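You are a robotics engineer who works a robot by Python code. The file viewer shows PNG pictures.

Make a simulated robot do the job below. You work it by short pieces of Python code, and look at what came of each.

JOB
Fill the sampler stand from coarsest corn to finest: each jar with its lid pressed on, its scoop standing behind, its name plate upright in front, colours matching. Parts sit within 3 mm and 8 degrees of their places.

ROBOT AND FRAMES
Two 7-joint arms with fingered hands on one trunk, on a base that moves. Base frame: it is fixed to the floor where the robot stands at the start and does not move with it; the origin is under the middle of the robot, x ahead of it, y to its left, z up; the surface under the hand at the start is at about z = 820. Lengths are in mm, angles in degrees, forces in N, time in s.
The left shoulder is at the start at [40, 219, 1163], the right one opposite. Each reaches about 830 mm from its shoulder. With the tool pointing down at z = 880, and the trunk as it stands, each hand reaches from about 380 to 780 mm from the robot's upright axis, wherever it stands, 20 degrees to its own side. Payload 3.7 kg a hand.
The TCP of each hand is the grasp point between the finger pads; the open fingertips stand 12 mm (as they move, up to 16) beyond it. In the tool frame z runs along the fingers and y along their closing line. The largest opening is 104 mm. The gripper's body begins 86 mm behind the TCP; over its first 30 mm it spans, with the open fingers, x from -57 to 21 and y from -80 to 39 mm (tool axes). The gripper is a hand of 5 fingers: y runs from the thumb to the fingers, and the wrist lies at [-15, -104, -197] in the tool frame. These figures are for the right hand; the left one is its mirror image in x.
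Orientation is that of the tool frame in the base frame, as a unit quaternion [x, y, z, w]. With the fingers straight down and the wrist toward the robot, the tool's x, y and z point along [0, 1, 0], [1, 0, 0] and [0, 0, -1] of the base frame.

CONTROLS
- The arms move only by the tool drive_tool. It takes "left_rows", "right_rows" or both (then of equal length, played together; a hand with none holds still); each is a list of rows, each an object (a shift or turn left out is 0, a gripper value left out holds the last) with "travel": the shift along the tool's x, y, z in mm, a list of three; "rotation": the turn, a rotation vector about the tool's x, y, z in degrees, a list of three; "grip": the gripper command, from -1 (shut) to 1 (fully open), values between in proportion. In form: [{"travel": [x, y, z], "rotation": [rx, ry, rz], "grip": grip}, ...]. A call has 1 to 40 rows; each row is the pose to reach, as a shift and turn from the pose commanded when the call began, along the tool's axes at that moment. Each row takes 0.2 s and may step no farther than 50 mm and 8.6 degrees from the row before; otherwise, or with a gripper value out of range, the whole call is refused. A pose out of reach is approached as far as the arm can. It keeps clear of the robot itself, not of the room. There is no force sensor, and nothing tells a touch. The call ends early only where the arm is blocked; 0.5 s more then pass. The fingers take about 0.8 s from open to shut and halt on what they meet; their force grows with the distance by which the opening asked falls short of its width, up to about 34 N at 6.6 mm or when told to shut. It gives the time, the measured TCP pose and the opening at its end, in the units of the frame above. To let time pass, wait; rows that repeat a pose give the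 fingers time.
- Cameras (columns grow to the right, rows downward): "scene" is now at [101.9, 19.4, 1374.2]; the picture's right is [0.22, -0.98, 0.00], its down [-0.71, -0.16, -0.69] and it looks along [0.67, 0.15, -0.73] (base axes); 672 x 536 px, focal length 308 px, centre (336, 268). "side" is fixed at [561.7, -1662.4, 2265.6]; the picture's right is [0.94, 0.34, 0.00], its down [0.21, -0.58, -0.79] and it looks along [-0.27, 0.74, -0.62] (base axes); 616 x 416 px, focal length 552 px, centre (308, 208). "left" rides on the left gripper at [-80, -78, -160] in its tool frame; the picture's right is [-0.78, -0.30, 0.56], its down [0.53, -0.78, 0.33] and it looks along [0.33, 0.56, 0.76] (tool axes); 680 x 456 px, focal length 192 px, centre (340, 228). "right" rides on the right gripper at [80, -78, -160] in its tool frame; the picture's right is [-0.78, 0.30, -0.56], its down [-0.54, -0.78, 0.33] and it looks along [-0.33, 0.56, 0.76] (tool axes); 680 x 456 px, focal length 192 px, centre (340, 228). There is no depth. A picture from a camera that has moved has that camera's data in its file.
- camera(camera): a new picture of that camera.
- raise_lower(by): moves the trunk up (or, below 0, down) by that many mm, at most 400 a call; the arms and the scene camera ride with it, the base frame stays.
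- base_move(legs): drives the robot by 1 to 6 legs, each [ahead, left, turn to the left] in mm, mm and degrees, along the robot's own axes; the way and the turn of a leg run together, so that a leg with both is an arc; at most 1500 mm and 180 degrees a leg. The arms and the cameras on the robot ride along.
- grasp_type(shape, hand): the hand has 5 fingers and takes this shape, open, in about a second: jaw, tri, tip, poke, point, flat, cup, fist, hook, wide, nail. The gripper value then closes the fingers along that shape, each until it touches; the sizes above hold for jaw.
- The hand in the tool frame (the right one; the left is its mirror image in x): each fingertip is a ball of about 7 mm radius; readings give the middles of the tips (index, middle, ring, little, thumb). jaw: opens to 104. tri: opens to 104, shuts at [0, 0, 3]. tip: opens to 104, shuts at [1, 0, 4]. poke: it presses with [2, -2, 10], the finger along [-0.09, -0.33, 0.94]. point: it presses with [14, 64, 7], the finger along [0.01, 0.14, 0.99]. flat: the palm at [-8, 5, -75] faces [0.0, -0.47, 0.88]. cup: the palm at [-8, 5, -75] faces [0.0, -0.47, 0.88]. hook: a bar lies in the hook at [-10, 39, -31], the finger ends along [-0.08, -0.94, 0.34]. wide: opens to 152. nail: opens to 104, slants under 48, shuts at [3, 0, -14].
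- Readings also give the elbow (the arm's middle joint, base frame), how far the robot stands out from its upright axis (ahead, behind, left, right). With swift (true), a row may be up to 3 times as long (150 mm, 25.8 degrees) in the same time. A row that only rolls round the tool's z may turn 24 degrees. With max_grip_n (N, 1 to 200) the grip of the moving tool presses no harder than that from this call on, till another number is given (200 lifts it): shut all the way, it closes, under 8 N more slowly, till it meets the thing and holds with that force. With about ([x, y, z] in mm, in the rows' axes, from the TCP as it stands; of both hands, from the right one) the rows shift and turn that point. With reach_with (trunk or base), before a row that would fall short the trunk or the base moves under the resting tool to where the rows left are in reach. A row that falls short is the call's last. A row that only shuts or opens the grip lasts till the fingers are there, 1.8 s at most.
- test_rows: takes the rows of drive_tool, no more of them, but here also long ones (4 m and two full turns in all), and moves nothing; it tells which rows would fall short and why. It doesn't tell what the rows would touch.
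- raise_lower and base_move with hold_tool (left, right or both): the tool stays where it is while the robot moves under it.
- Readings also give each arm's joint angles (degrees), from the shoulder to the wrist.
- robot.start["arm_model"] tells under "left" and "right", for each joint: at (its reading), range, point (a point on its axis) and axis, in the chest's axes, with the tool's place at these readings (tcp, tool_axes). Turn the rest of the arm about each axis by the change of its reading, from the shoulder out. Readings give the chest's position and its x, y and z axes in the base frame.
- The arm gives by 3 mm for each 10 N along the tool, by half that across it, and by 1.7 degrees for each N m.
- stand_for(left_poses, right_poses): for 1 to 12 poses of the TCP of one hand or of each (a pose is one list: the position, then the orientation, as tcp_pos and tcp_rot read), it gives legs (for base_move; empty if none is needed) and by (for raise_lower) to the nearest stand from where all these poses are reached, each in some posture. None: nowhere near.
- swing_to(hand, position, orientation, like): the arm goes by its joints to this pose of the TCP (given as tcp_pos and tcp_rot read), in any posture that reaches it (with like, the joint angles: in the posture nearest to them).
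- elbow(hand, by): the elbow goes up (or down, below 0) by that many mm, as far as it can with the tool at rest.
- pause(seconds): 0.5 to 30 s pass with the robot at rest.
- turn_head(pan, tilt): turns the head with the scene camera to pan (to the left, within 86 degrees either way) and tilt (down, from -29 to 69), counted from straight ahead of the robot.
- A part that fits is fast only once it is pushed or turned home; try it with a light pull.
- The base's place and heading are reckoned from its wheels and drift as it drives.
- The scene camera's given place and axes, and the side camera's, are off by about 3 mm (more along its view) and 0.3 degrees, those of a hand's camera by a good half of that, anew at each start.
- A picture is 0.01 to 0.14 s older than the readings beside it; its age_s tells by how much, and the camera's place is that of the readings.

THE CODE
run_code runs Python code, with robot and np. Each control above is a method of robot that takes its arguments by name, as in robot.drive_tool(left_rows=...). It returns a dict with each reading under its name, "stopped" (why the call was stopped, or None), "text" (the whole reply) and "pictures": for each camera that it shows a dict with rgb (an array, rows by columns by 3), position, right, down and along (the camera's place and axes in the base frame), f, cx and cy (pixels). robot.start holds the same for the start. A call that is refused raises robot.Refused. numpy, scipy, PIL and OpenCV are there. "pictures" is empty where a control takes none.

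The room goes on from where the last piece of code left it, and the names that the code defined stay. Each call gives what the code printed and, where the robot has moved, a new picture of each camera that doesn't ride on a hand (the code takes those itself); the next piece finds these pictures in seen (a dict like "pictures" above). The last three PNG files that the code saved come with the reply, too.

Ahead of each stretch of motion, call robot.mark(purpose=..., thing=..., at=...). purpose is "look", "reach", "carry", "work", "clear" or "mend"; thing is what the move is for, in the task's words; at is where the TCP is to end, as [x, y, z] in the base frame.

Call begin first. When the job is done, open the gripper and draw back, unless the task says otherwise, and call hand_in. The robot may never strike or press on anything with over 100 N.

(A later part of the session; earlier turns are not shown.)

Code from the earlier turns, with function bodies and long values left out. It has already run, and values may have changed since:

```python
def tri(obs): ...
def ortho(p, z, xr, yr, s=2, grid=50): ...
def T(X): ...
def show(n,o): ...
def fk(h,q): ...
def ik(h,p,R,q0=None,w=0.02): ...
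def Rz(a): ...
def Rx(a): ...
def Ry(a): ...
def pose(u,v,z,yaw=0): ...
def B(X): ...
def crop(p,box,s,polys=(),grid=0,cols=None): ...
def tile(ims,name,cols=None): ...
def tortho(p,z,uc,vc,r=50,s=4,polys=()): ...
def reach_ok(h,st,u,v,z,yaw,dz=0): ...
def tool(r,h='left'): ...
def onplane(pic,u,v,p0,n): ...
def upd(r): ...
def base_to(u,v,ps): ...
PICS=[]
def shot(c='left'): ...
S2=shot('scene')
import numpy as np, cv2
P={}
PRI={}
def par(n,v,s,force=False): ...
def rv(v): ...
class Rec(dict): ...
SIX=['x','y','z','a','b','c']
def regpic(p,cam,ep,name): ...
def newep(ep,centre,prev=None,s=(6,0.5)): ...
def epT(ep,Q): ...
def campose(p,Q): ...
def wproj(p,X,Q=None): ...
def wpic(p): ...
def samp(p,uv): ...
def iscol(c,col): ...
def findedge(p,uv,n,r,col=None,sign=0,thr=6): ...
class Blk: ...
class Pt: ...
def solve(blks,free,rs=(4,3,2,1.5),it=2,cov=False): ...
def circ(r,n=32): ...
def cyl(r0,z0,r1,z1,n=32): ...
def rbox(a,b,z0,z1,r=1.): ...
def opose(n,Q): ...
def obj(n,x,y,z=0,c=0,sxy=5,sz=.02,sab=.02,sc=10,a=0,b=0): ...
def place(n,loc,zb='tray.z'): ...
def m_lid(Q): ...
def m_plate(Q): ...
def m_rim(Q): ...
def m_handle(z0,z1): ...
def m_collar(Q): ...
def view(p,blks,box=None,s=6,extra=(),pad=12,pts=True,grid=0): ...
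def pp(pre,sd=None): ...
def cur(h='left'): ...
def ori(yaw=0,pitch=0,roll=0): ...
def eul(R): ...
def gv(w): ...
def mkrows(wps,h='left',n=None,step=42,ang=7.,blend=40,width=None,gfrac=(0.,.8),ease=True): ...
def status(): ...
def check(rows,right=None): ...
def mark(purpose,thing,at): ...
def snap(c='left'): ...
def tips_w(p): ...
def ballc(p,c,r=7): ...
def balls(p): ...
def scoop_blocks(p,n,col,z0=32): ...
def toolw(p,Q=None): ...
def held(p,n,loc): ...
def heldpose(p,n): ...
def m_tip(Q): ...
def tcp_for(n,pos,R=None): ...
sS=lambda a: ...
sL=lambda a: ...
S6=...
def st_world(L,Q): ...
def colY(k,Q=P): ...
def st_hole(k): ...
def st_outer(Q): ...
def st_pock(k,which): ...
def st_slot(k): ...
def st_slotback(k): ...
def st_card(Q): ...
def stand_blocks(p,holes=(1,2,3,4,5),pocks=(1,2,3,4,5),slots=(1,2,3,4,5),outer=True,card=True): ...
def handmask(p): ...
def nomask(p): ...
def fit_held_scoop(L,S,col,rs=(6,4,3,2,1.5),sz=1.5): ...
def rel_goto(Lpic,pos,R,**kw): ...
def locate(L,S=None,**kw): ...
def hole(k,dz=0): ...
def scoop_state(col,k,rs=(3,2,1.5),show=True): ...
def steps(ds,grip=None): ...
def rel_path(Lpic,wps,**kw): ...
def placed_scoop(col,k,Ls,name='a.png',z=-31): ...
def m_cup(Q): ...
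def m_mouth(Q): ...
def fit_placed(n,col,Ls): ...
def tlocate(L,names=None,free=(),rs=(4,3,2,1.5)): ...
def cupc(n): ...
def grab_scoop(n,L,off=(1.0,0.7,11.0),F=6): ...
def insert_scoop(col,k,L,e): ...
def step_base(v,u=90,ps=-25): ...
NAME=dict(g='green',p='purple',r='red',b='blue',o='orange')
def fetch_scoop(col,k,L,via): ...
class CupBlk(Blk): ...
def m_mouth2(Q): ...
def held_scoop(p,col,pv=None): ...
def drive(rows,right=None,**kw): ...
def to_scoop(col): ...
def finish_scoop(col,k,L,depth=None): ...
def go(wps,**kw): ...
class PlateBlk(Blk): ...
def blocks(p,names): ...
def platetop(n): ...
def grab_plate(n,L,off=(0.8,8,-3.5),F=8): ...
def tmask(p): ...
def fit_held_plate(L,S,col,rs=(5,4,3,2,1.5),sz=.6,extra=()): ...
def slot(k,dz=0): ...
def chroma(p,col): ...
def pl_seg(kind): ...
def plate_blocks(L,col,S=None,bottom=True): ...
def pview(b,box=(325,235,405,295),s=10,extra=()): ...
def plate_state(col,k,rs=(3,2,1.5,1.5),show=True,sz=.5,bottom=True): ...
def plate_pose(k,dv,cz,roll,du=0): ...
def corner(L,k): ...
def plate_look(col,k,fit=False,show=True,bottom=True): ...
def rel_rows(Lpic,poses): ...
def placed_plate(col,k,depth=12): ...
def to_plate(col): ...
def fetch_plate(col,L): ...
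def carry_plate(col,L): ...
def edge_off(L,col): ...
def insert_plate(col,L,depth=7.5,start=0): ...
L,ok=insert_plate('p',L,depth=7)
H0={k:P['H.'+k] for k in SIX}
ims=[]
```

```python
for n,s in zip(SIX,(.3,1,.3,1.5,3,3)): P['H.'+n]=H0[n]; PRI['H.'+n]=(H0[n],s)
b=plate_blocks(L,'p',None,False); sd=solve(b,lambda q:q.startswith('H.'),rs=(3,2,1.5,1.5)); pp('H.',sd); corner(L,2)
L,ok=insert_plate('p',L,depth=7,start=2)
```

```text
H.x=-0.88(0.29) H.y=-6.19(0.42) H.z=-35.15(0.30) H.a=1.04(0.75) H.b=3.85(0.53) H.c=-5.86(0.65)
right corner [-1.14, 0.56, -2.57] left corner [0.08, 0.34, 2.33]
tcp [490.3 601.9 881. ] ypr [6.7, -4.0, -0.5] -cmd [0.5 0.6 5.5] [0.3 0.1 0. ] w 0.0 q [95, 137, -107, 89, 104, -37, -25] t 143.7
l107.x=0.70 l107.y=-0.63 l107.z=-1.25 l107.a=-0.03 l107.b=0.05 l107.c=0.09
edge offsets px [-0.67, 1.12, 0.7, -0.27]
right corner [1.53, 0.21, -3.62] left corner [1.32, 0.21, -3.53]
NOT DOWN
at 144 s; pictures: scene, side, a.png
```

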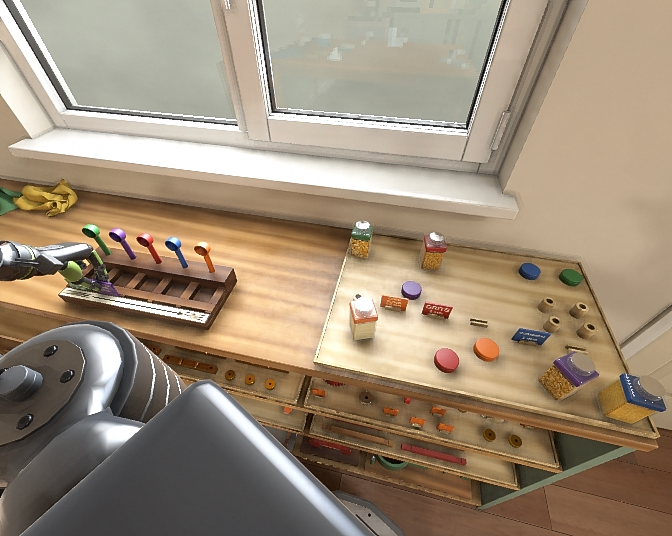

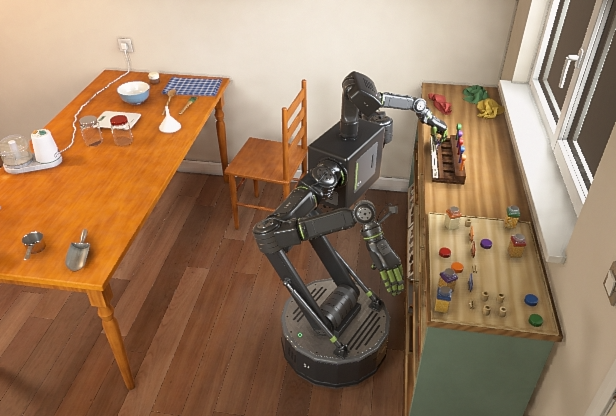

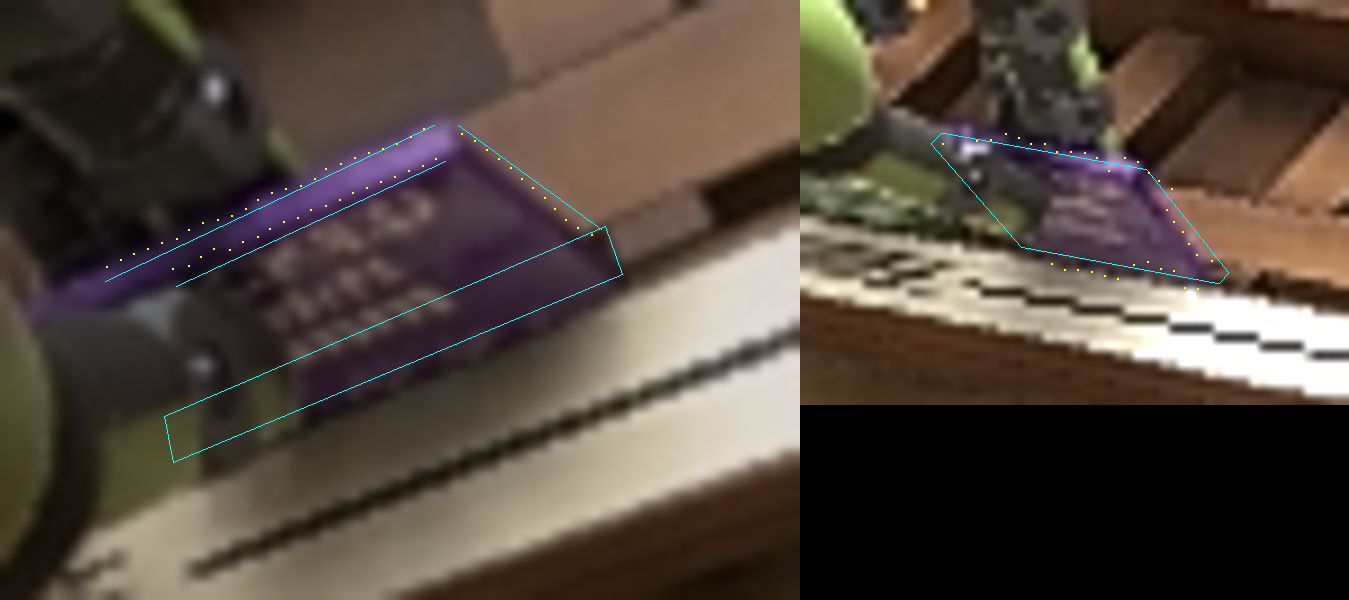

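```python
def zoom(p,X,r=7,s=22,polys=()):
    c=wproj(p,X); box=(int(c[0])-r,int(c[1])-r,int(c[0])+r+1,int(c[1])+r+1); return crop(wpic(p),box,s,polys,grid=5)
obj('Pq',608.33,-201.34,sab=.01,sc=.01)
def boxlines(V8): 
    return [V8[[0,1,2,3,0]],V8[[4,5,6,7,4]]]+[V8[[i,i+4]] for i in range(4)]
def pbox(Q):
    t,w,h=Q['pl.t']/2,Q['pl.w']/2,Q['pl.h']; return np.array([[a*t,b*w,z] for z in (0,h) for a,b in ((1,1),(-1,1),(-1,-1),(1,-1))])
V=place('Pq',pbox,'pl.z')(P); Vr=place('Pr',pbox,'pl.z')(P)
ims=[zoom(PICS[97],V[[2,6]].mean(0),16,14,boxlines(V)),zoom(PICS[98],V[[2,6]].mean(0),16,14,boxlines(V)),zoom(PICS[23],Vr[[2,6]].mean(0),16,14,boxlines(Vr))]
ims+=[zoom(S2,V.mean(0),16,14,boxlines(V)),zoom(S6,Vr.mean(0),16,14,boxlines(Vr)),zoom(PICS[23],Vr[[1,5]].mean(0),16,14,boxlines(Vr))]
tile(ims,'a.png',3)
```

```text
at 144 s; pictures: a.png
```

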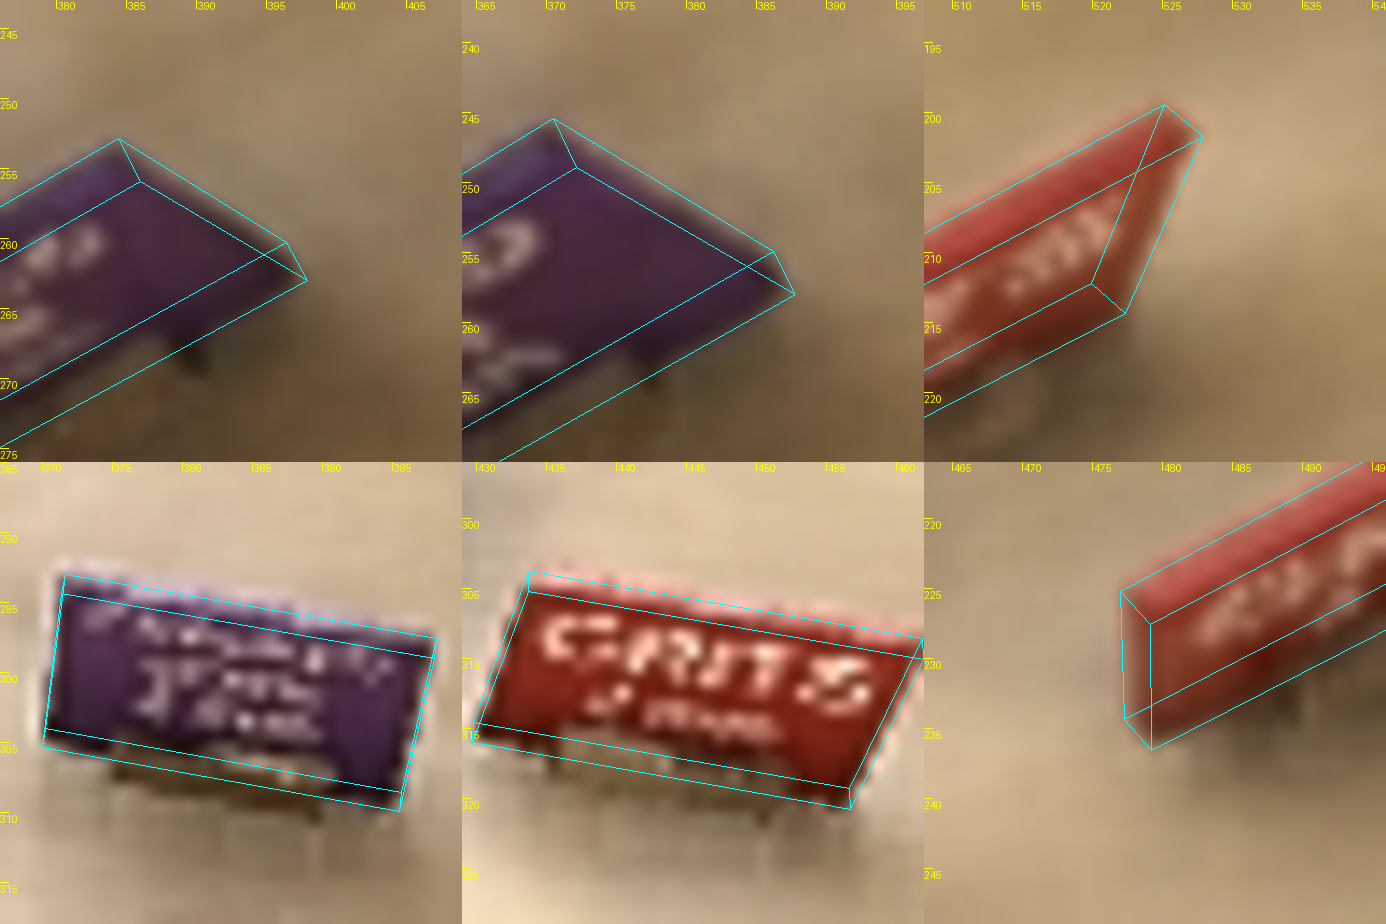

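```python
mark('mend','purple name plate',cur()[0]+[0,0,10])
P['H.z']=-32.5; P['H.x']=-2.5; P['H.y']=-7.3; P['H.b']=6
drive(rel_rows(L,[(toolw(L)[0]+[0,0,5],toolw(L)[1]),(plate_pose(2,1.5,7,3,1)[0]+[0,0,4.5],plate_pose(2,1.5,7,3)[1]),(plate_pose(2,1.5,7,5,2)[0]+[0,0,4.5],plate_pose(2,1.5,7,5)[1])]))
L=snap(); S=snap('scene'); locate(L,S,pocks=[1,3,4,5],slots=[3,4,5]); corner(L,2); print(L['tips'][[0,1,4]].tolist())
V=held(L,'H',pbox)(P)
tile([crop(wpic(L),(335,238,405,288),12,grid=5),crop(wpic(S),(78,265,126,302),14,grid=5)],'a.png')
tile([crop(wpic(L),(335,238,405,288),12,boxlines(V)+[st_slot(2)(P)[[0,1,2,3,0]]],grid=5),crop(wpic(S),(78,265,126,302),14,boxlines(V),grid=5)],'b.png')
```

```text
tcp [491.3 599.6 891.8] ypr [5.9, -5.8, 4.4] -cmd [ 0.3 -1.2  0.8] [ 0.2  0.3 -0.3] w 0.0 q [92, 139, -106, 94, 99, -33, -21] t 144.8
l109.x=0.63 l109.y=0.12 l109.z=-1.77 l109.a=0.01 l109.b=0.10 l109.c=-0.00
right corner [0.89, 0.37, 7.07] left corner [1.29, 0.18, 11.63]
[[-8.6, 6.7, 4.9], [9.4, 8.5, 3.7], [-0.2, -7.0, 4.6]]
at 145 s; pictures: scene, side, a.png, b.png
```

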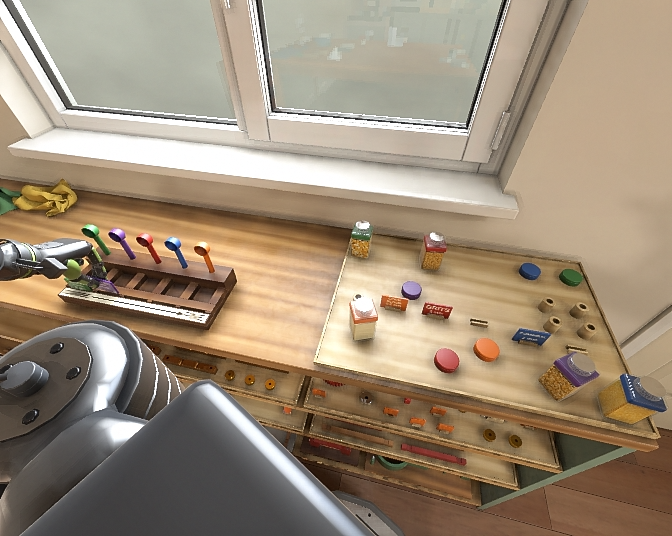

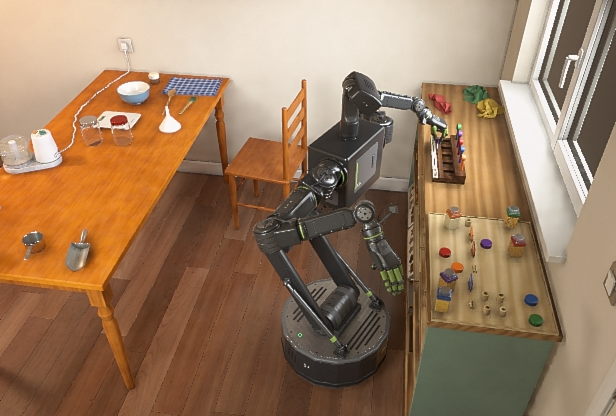

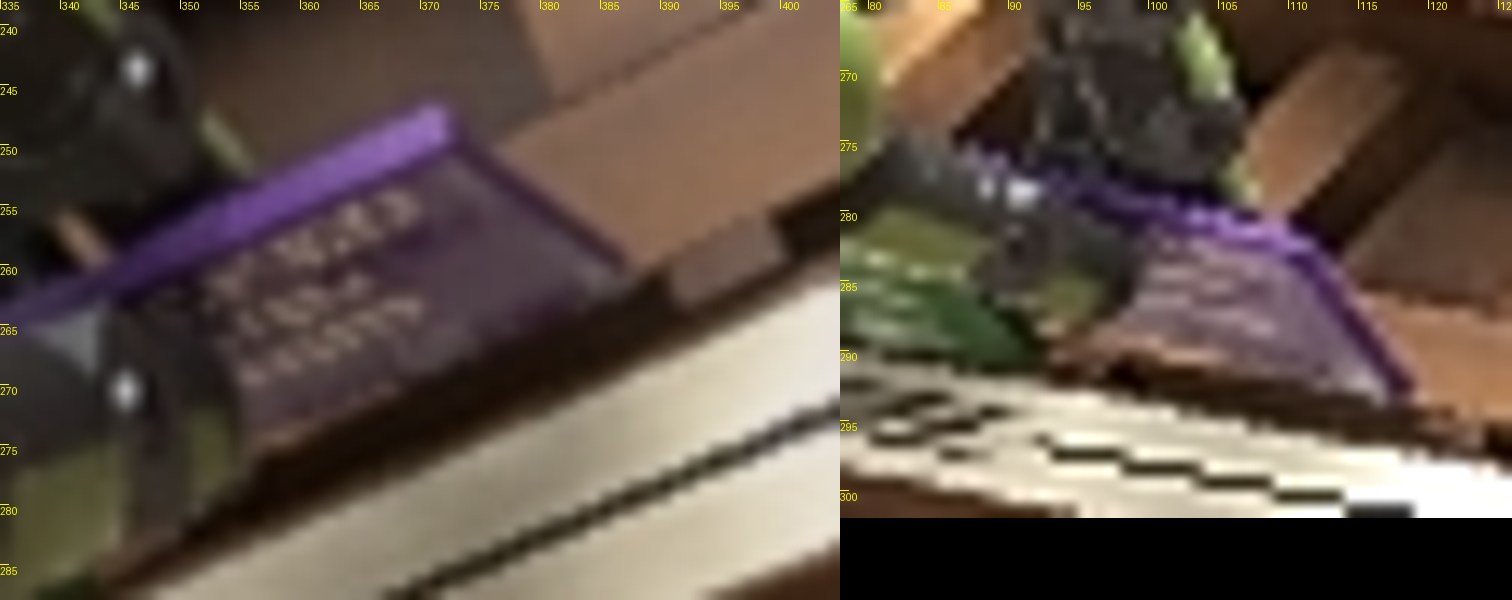

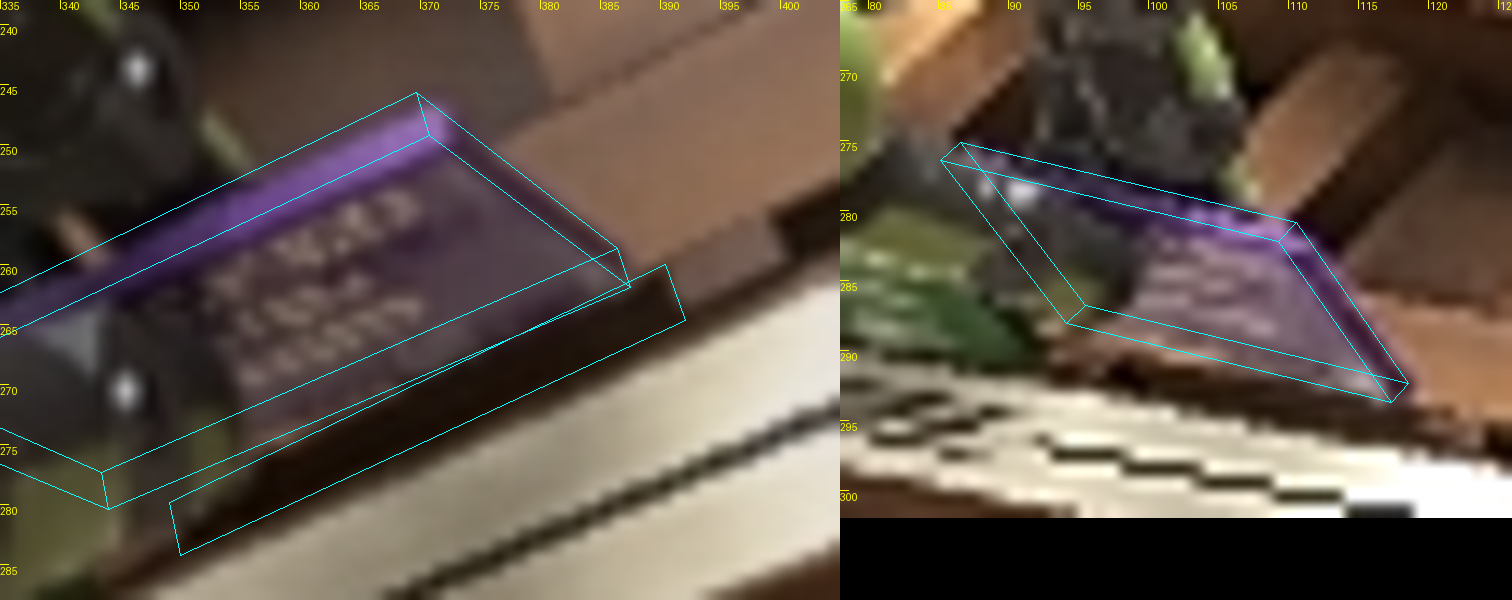

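```python
def pl_seg(kind):
    def fn(Q):
        t,w,h=Q['pl.t']/2,Q['pl.w']/2,Q['pl.h']
        return np.array(dict(tb=[[t,w-16,h],[t,-w+1.5,h]],tf=[[-t,-w+1.5,h],[-t,4,h]],rb=[[t,-w,h-3],[t,-w,2]],bf=[[-t,-w+1.5,0],[-t,10,0]],bfr=[[-t,-w+2,0],[-t,-8,0]],bfl=[[-t,2,0],[-t,12,0]],
                             stb=[[t,-2,h],[t,-w+2,h]])[kind],float)
    return fn
def plate_blocks2(L,col,S,bottom):
    Lm=tmask(L); Lc=chroma(L,col); H=lambda k:held(L,'H',pl_seg(k))
    b=[Blk(Lm,H('tb'),'segs',sign=-1,thr=10,sig=.5),Blk(Lm,H('tf'),'segs',sign=-1,thr=10,sig=.6),Blk(Lm,H('rb'),'segs',thr=10,sig=.5)]
    for kind,mode in bottom: b.append(Blk(Lc if mode=='c' else Lm,H(kind),'segs',sign=-1,thr=4,sig=.5))
    if S is not None: b+=[Blk(S,H('rb'),'segs',thr=15,sig=.4),Blk(S,H('stb'),'segs',sign=-1,thr=15,sig=.5),Blk(S,H('tf'),'segs',sign=-1,thr=15,sig=.7)]
    return b
for n,v,s in zip(SIX,(-2,-7.5,-33.5,1,4.5,-5),(3,3,2,3,4,3)): P['H.'+n]=v; PRI['H.'+n]=(v,s)
b=plate_blocks2(L,'p',S,[('bfr','l'),('bfl','c')])
sd=solve(b,lambda q:q.startswith('H.'),rs=(2,1.5,1.2,1.2)); pp('H.',sd); corner(L,2); pp(S['nm'])
V=held(L,'H',pbox)(P)
tile([pview(b,(335,238,405,288),12,boxlines(V)),view(S,b,(78,265,126,302),14,boxlines(V))],'a.png')
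# the same fit on the earlier hover picture
keep={k:P['H.'+k] for k in SIX}
for Lx,Sx,col in ((PICS[101],PICS[102],'p'),):
    for n,v,s in zip(SIX,(-1.5,-7.5,-34.5,1,4.2,-4.5),(3,3,2,3,4,3)): P['H.'+n]=v; PRI['H.'+n]=(v,s)
    b=plate_blocks2(Lx,col,Sx,[('bf','c')]); sd=solve(b,lambda q:q.startswith('H.'),rs=(2,1.5,1.2,1.2)); pp('H.',sd); V=held(Lx,'H',pbox)(P)
    tile([pview(b,(335,238,405,288),12,boxlines(V)),view(Sx,b,None,14,boxlines(V))],'b.png')
for k in SIX: P['H.'+k]=keep[k]
```

```text
H.x=-1.55(0.44) H.y=-7.09(0.49) H.z=-33.99(1.16) H.a=0.85(0.96) H.b=4.15(0.41) H.c=-6.49(0.63)
right corner [1.65, 0.78, 5.7] left corner [2.66, 0.58, 10.27]
s110.x=-0.07 s110.y=-0.13 s110.z=0.44 s110.a=-0.05 s110.b=0.02 s110.c=0.02
H.x=-0.88(0.46) H.y=-6.86(0.51) H.z=-34.92(1.19) H.a=-0.21(0.99) H.b=4.32(0.38) H.c=-5.02(0.64)
at 145 s; pictures: a.png, b.png
```

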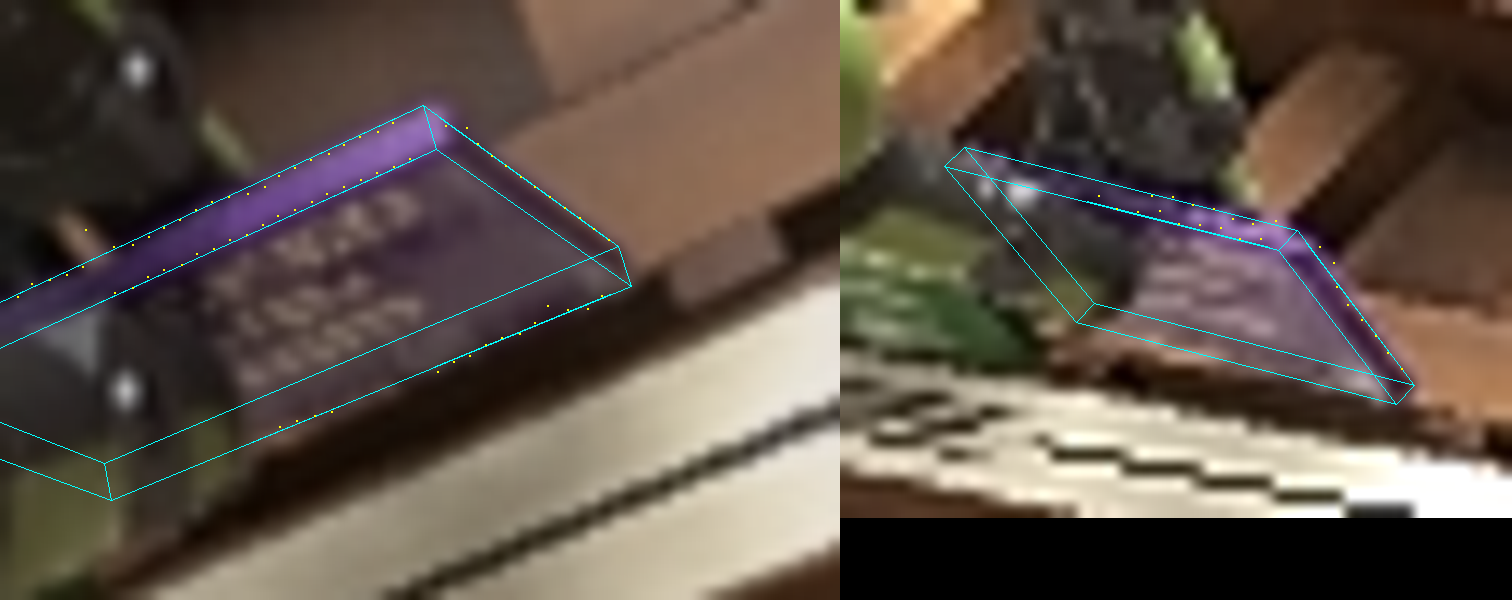

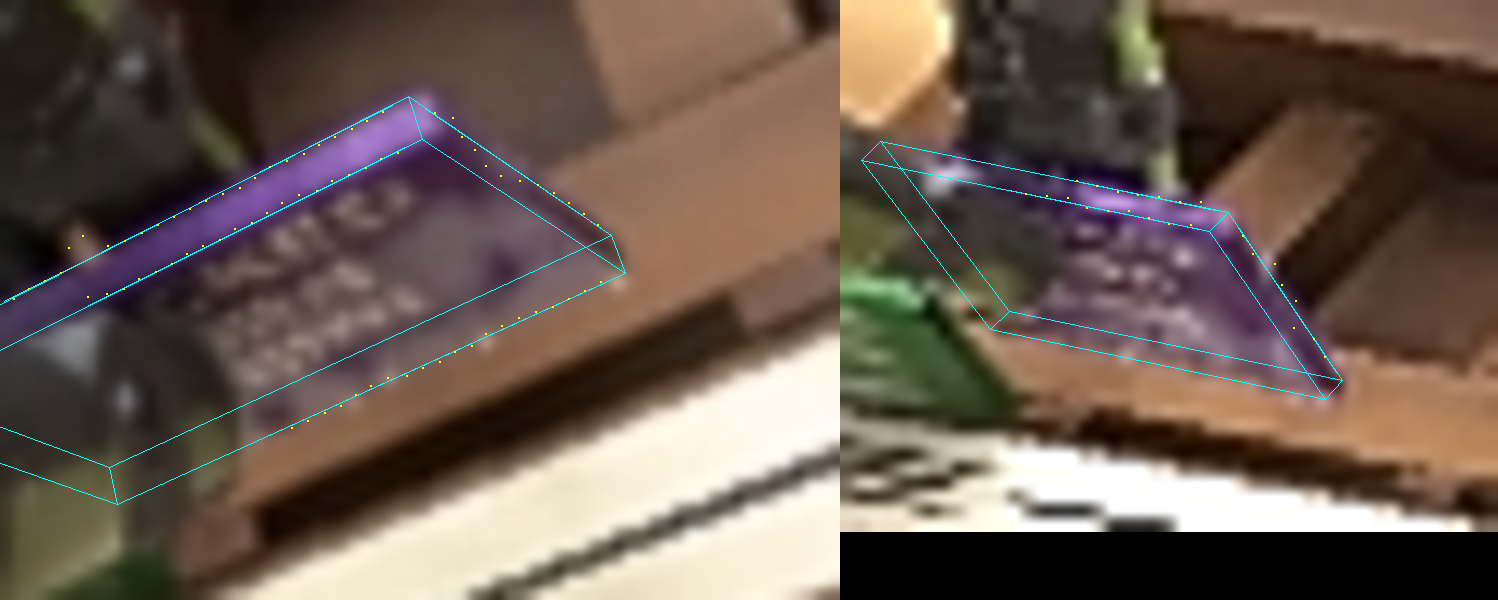

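```python
def pl_te(Q):
    t,w,h=Q['pl.t']/2,Q['pl.w']/2,Q['pl.h']; return np.array([[t-.3,-w,h],[-t+.3,-w,h]])
def pl_rf(Q):
    t,w,h=Q['pl.t']/2,Q['pl.w']/2,Q['pl.h']; return np.array([[t,-w,22],[t,-w,2]])
def plate_blocks2(L,col,S,bottom):
    Lm=tmask(L); Lc=chroma(L,col); H=lambda k:held(L,'H',pl_seg(k))
    b=[Blk(Lm,H('tb'),'segs',sign=-1,thr=10,sig=.5),Blk(Lm,H('tf'),'segs',sign=-1,thr=10,sig=.6),Blk(Lm,held(L,'H',pl_rf),'segs',sign=1,thr=10,sig=.4),Blk(Lm,held(L,'H',pl_te),'segs',sign=-1,thr=10,sig=.25)]
    for kind,mode in bottom: b.append(Blk(Lc if mode=='c' else Lm,H(kind),'segs',sign=-1,thr=4,sig=.5))
    if S is not None: b+=[Blk(S,held(L,'H',pl_rf),'segs',sign=1,thr=15,sig=.4),Blk(S,H('stb'),'segs',sign=-1,thr=15,sig=.5),Blk(S,H('tf'),'segs',sign=-1,thr=15,sig=.7)]
    return b
ims=[]
for Lx,Sx,bot in ((PICS[101],PICS[102],[('bf','c')]),(L,S,[('bfr','l'),('bfl','c')])):
    for n,v,s in zip(SIX,(-1.5,-7.5,-34,3,4.2,-5),(3,3,2,3,4,3)): P['H.'+n]=v; PRI['H.'+n]=(v,s)
    b=plate_blocks2(Lx,'p',Sx,bot); sd=solve(b,lambda q:q.startswith('H.'),rs=(2,1.5,1.2,1.2)); pp('H.',sd); V=held(Lx,'H',pbox)(P); corner(Lx,2)
    c=wproj(Sx,V.mean(0)).astype(int)
    ims+=[pview(b,(340,240,395,282),12,boxlines(V)),view(Sx,b,(c[0]-20,c[1]-15,c[0]+25,c[1]+18),14,boxlines(V))]
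tile(ims,'a.png',2)
```

```text
H.x=-1.44(0.54) H.y=-6.69(0.53) H.z=-33.39(1.42) H.a=2.43(0.60) H.b=3.90(0.39) H.c=-3.86(0.54)
right corner [2.34, 1.43, 19.54] left corner [-0.12, 0.96, 26.32]
H.x=-1.55(0.47) H.y=-6.34(0.48) H.z=-34.04(1.20) H.a=3.25(0.60) H.b=4.07(0.40) H.c=-5.46(0.58)
right corner [2.16, 1.64, 4.56] left corner [2.02, 1.22, 11.41]
at 145 s; pictures: a.png
```

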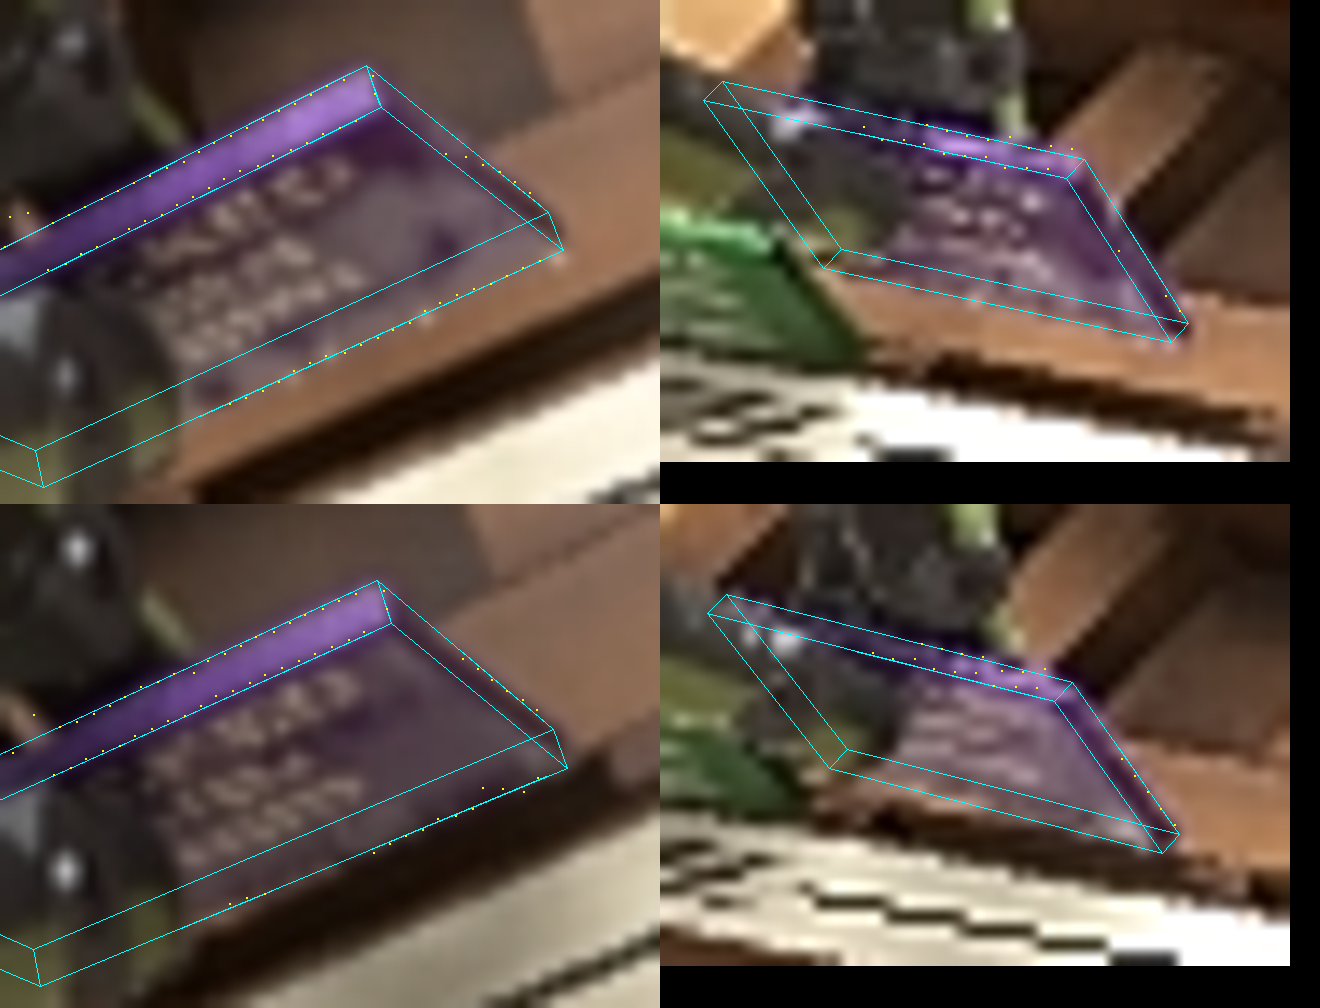

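```python
def plate_fit(col,k,bottom,sz=.3,name='a.png'):
    L=snap(); S=snap('scene'); locate(L,S,pocks=[j for j in range(1,6) if j!=k],slots=[j for j in range(k+1,6)])
    for n,s in zip(SIX,(2,2,sz,2,4,3)): PRI['H.'+n]=(P['H.'+n],s)
    if not bottom: PRI['H.b']=(P['H.b'],.7)
    b=plate_blocks2(L,col,S,bottom); sd=solve(b,lambda q:q.startswith('H.'),rs=(2.5,2,1.5,1.2,1.2)); pp('H.',sd); V=held(L,'H',pbox)(P)
    c=wproj(S,V.mean(0)).astype(int)
    if name: tile([crop(L,(345,240,400,282),9),pview(b,(345,240,400,282),9,[st_slot(k)(P)[[0,1,2,3,0]]]+boxlines(V)[:1]),view(S,b,(c[0]-20,c[1]-15,c[0]+25,c[1]+18),11)],name)
    return (L,)+corner(L,k)
mark('carry','purple name plate',slot(2,25)+[0,8,0])
drive(rel_rows(L,[plate_pose(2,1.5,3.2,7,0.6),plate_pose(2,1.5,2.5,7,-.3)]))
L,rc,lc=plate_fit('p',2,[('bfr','l')])
```

```text
tcp [490.7 600.1 888.9] ypr [5.8, -4.5, 4.2] -cmd [ 1.3 -0.7 -0.1] [ 0.1  0.1 -0.4] w 0.0 q [91, 138, -106, 94, 98, -33, -20] t 145.5
l111.x=-0.33 l111.y=1.10 l111.z=-0.38 l111.a=-0.00 l111.b=0.13 l111.c=0.07
H.x=-1.78(0.25) H.y=-6.51(0.39) H.z=-34.05(0.29) H.a=2.76(0.56) H.b=4.36(0.33) H.c=-5.62(0.58)
right corner [-0.45, 1.46, 2.53] left corner [-0.26, 1.08, 9.02]
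at 146 s; pictures: scene, side, a.png
```

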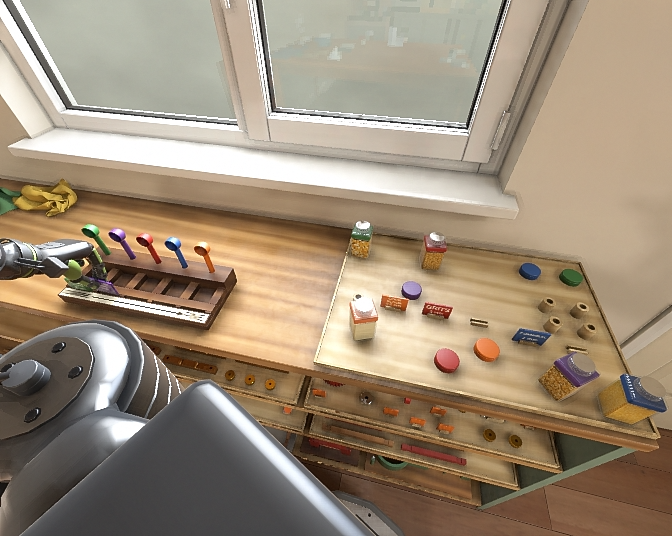

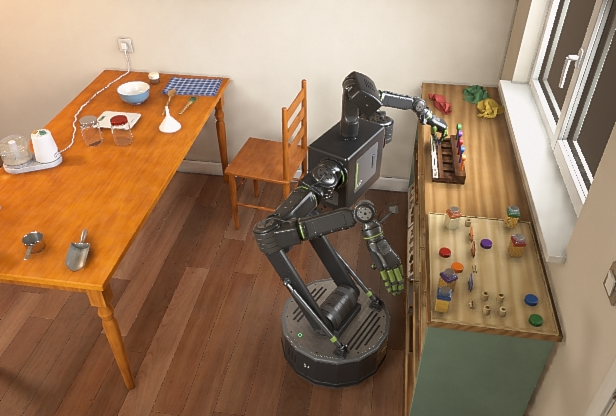

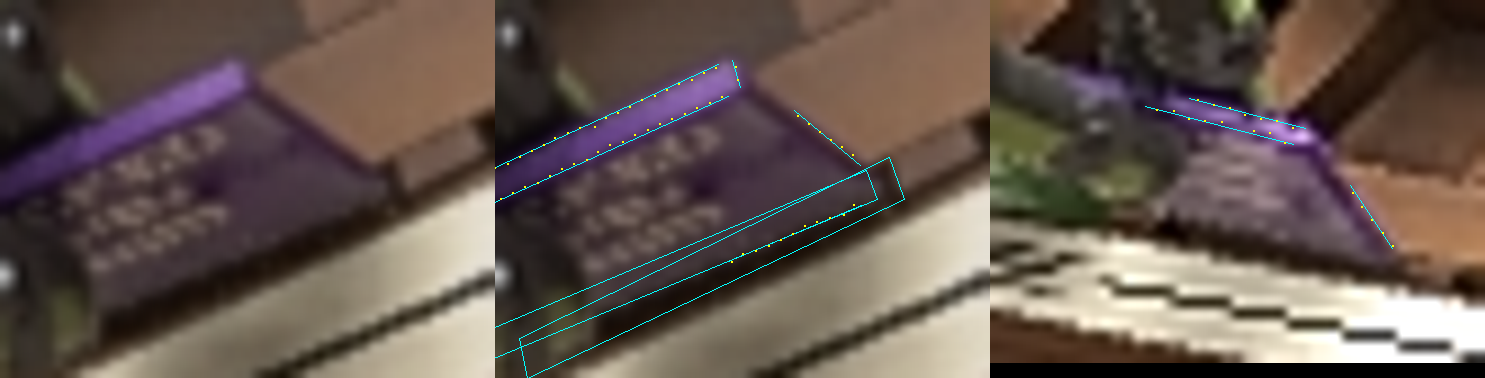

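```python
def dip(k,L,roll=7): drive(rel_rows(L,[plate_pose(k,1.5,0.6,roll,.1),plate_pose(k,1.5,-1.6,roll,.8),plate_pose(k,-.2,-4.5,roll,.5)]))
dip(2,L)
L,rc,lc=plate_fit('p',2,[])
```

```text
tcp [490.1 598.1 883.8] ypr [5.8, -4.5, 4.5] -cmd [-0.1 -0.7  1.7] [-0.   0.3 -0.6] w 0.0 q [91, 138, -107, 94, 98, -32, -20] t 146.4
l113.x=0.01 l113.y=-0.13 l113.z=-1.42 l113.a=0.15 l113.b=0.05 l113.c=0.06
H.x=-2.05(0.43) H.y=-6.25(0.40) H.z=-34.06(0.29) H.a=3.28(0.58) H.b=4.56(0.61) H.c=-5.80(0.60)
right corner [-0.32, 0.05, -3.78] left corner [0.05, -0.4, 3.24]
at 146 s; pictures: scene, side, a.png
```

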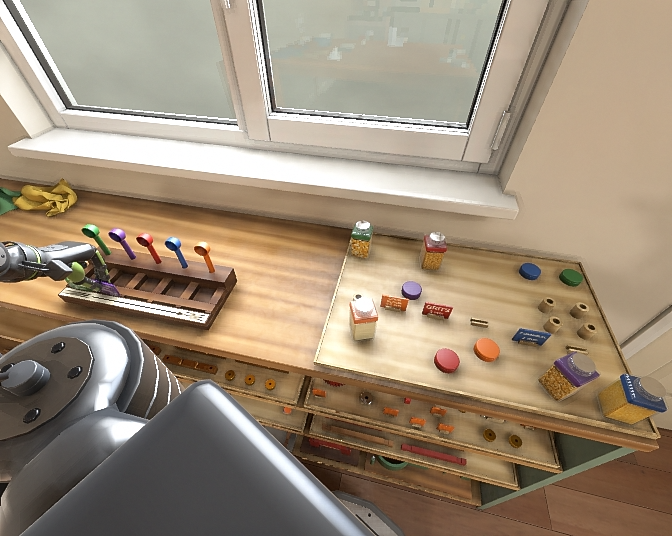

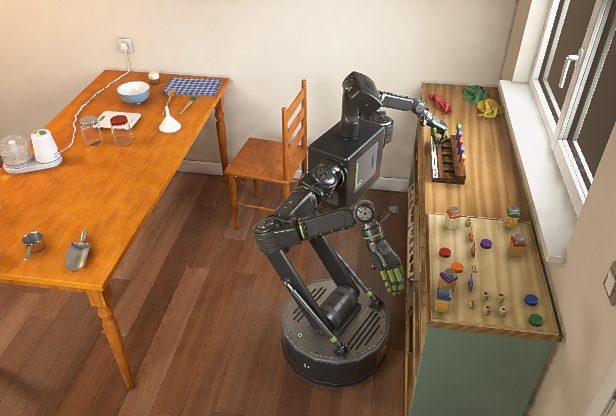

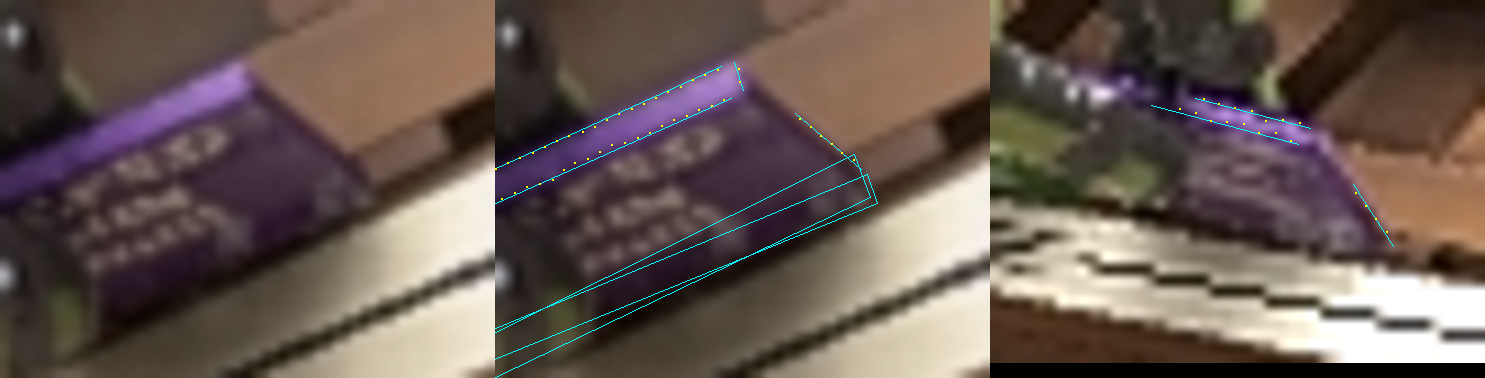

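```python
def level(k,L,depth=7.5): drive(rel_rows(L,[plate_pose(k,-.4,-4.8,4.5,.5),plate_pose(k,-.5,-5,2,.4),plate_pose(k,-.3,-6,0,.3),plate_pose(k,0.2,-depth,0,0)]))
level(2,L)
L,rc,lc=plate_fit('p',2,[])
```

```text
tcp [490.7 602.4 875.5] ypr [6.8, -5.2, -2.7] -cmd [ 0.6 -1.1  1.3] [-0.  -0.1 -0.2] w 0.0 q [97, 138, -108, 88, 107, -39, -28] t 147.5
l115.x=0.27 l115.y=0.03 l115.z=-1.58 l115.a=0.04 l115.b=0.09 l115.c=0.07
H.x=-2.19(0.42) H.y=-5.78(0.42) H.z=-33.98(0.29) H.a=3.61(0.62) H.b=5.04(0.60) H.c=-5.38(0.61)
right corner [0.74, 0.25, -7.78] left corner [-0.02, 0.24, -7.39]
at 148 s; pictures: scene, side, a.png
```

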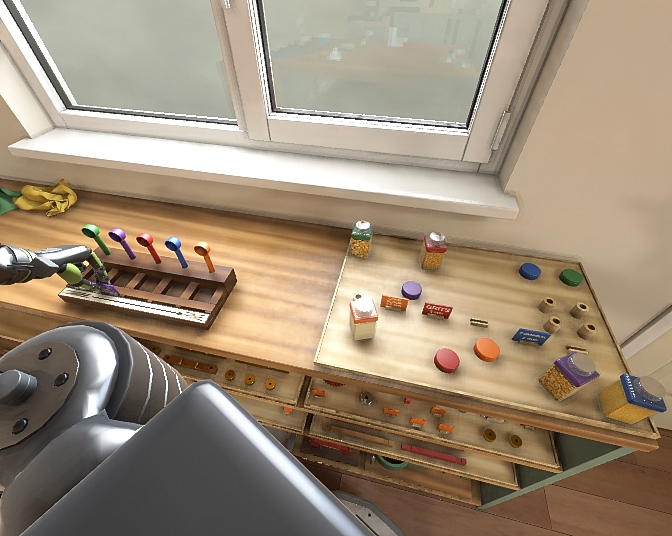

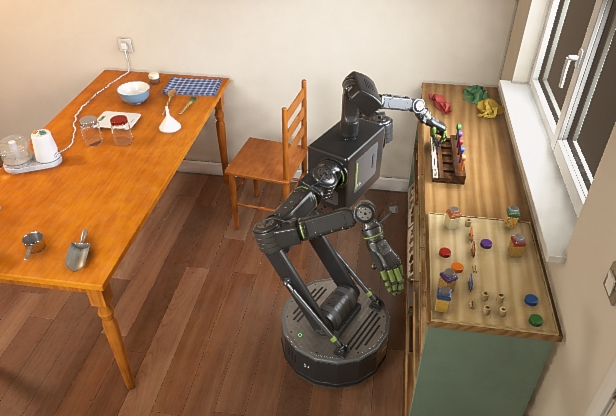

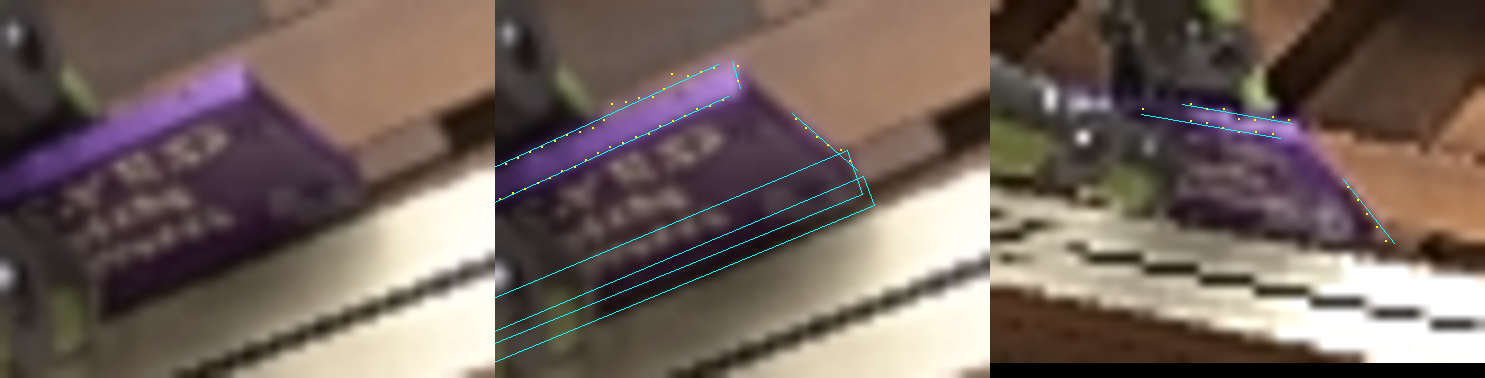

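```python
def placed_plate(col,k,depth=9.5,name='b.png'):
    L=snap(); S=snap('scene'); locate(L,S,pocks=[j for j in range(1,6) if j!=k],slots=[j for j in range(k+1,6)])
    n='P'+col; s=slot(k); obj(n,s[0],s[1],P['sd.z2']-depth,c=P['st.c'],sxy=.45,sz=4,sab=2,sc=.7); PRI[n+'.a']=(0,.3)
    Lm=nomask(L); W=lambda f:place(n,f,None)
    def rb(Q): return np.array([[Q['pl.t']/2,-Q['pl.w']/2,26],[Q['pl.t']/2,-Q['pl.w']/2,13]])
    b=[Blk(Lm,W(pl_seg('tf')),'segs',sign=-1,thr=10,sig=.5),Blk(Lm,W(rb),'segs',sign=1,thr=10,sig=.5),Blk(Lm,W(pl_te),'segs',sign=-1,thr=10,sig=.2),Blk(S,W(pl_seg('tf')),'segs',sign=-1,thr=15,sig=.7)]
    sd=solve(b,lambda q:q.startswith(n+'.'),rs=(3,2,1.5,1.5)); pp(n+'.',sd); print('depth',round(P['sd.z2']-P[n+'.z'],1))
    tile([crop(L,(325,235,405,295),8),pview(b,s=8,extra=boxlines(W(pbox)(P))[1:])],name); return L
mark('clear','purple name plate',cur()[0]+[0,0,40]); drive([dict(grip=gv(20))])
Lb=L; L=placed_plate('p',2)
tile([crop(q,(345,240,400,282),12,grid=5) for q in (Lb,L)],'a.png')
```

```text
tcp [490.3 602.6 875.5] ypr [6.8, -5.2, -2.5] -cmd [ 0.2 -0.9  1.3] [ 0.2 -0.1 -0.2] w 21.3 q [97, 138, -108, 88, 107, -39, -28] t 149.0
l117.x=0.29 l117.y=0.05 l117.z=-1.63 l117.a=0.04 l117.b=0.08 l117.c=0.08
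Pp.x=490.91(0.43) Pp.y=594.34(0.36) Pp.z=840.46(1.33) Pp.a=0.06(0.28) Pp.b=0.39(1.08) Pp.c=0.30(0.52)
depth 9.6
at 149 s; pictures: scene, side, b.png, a.png
```

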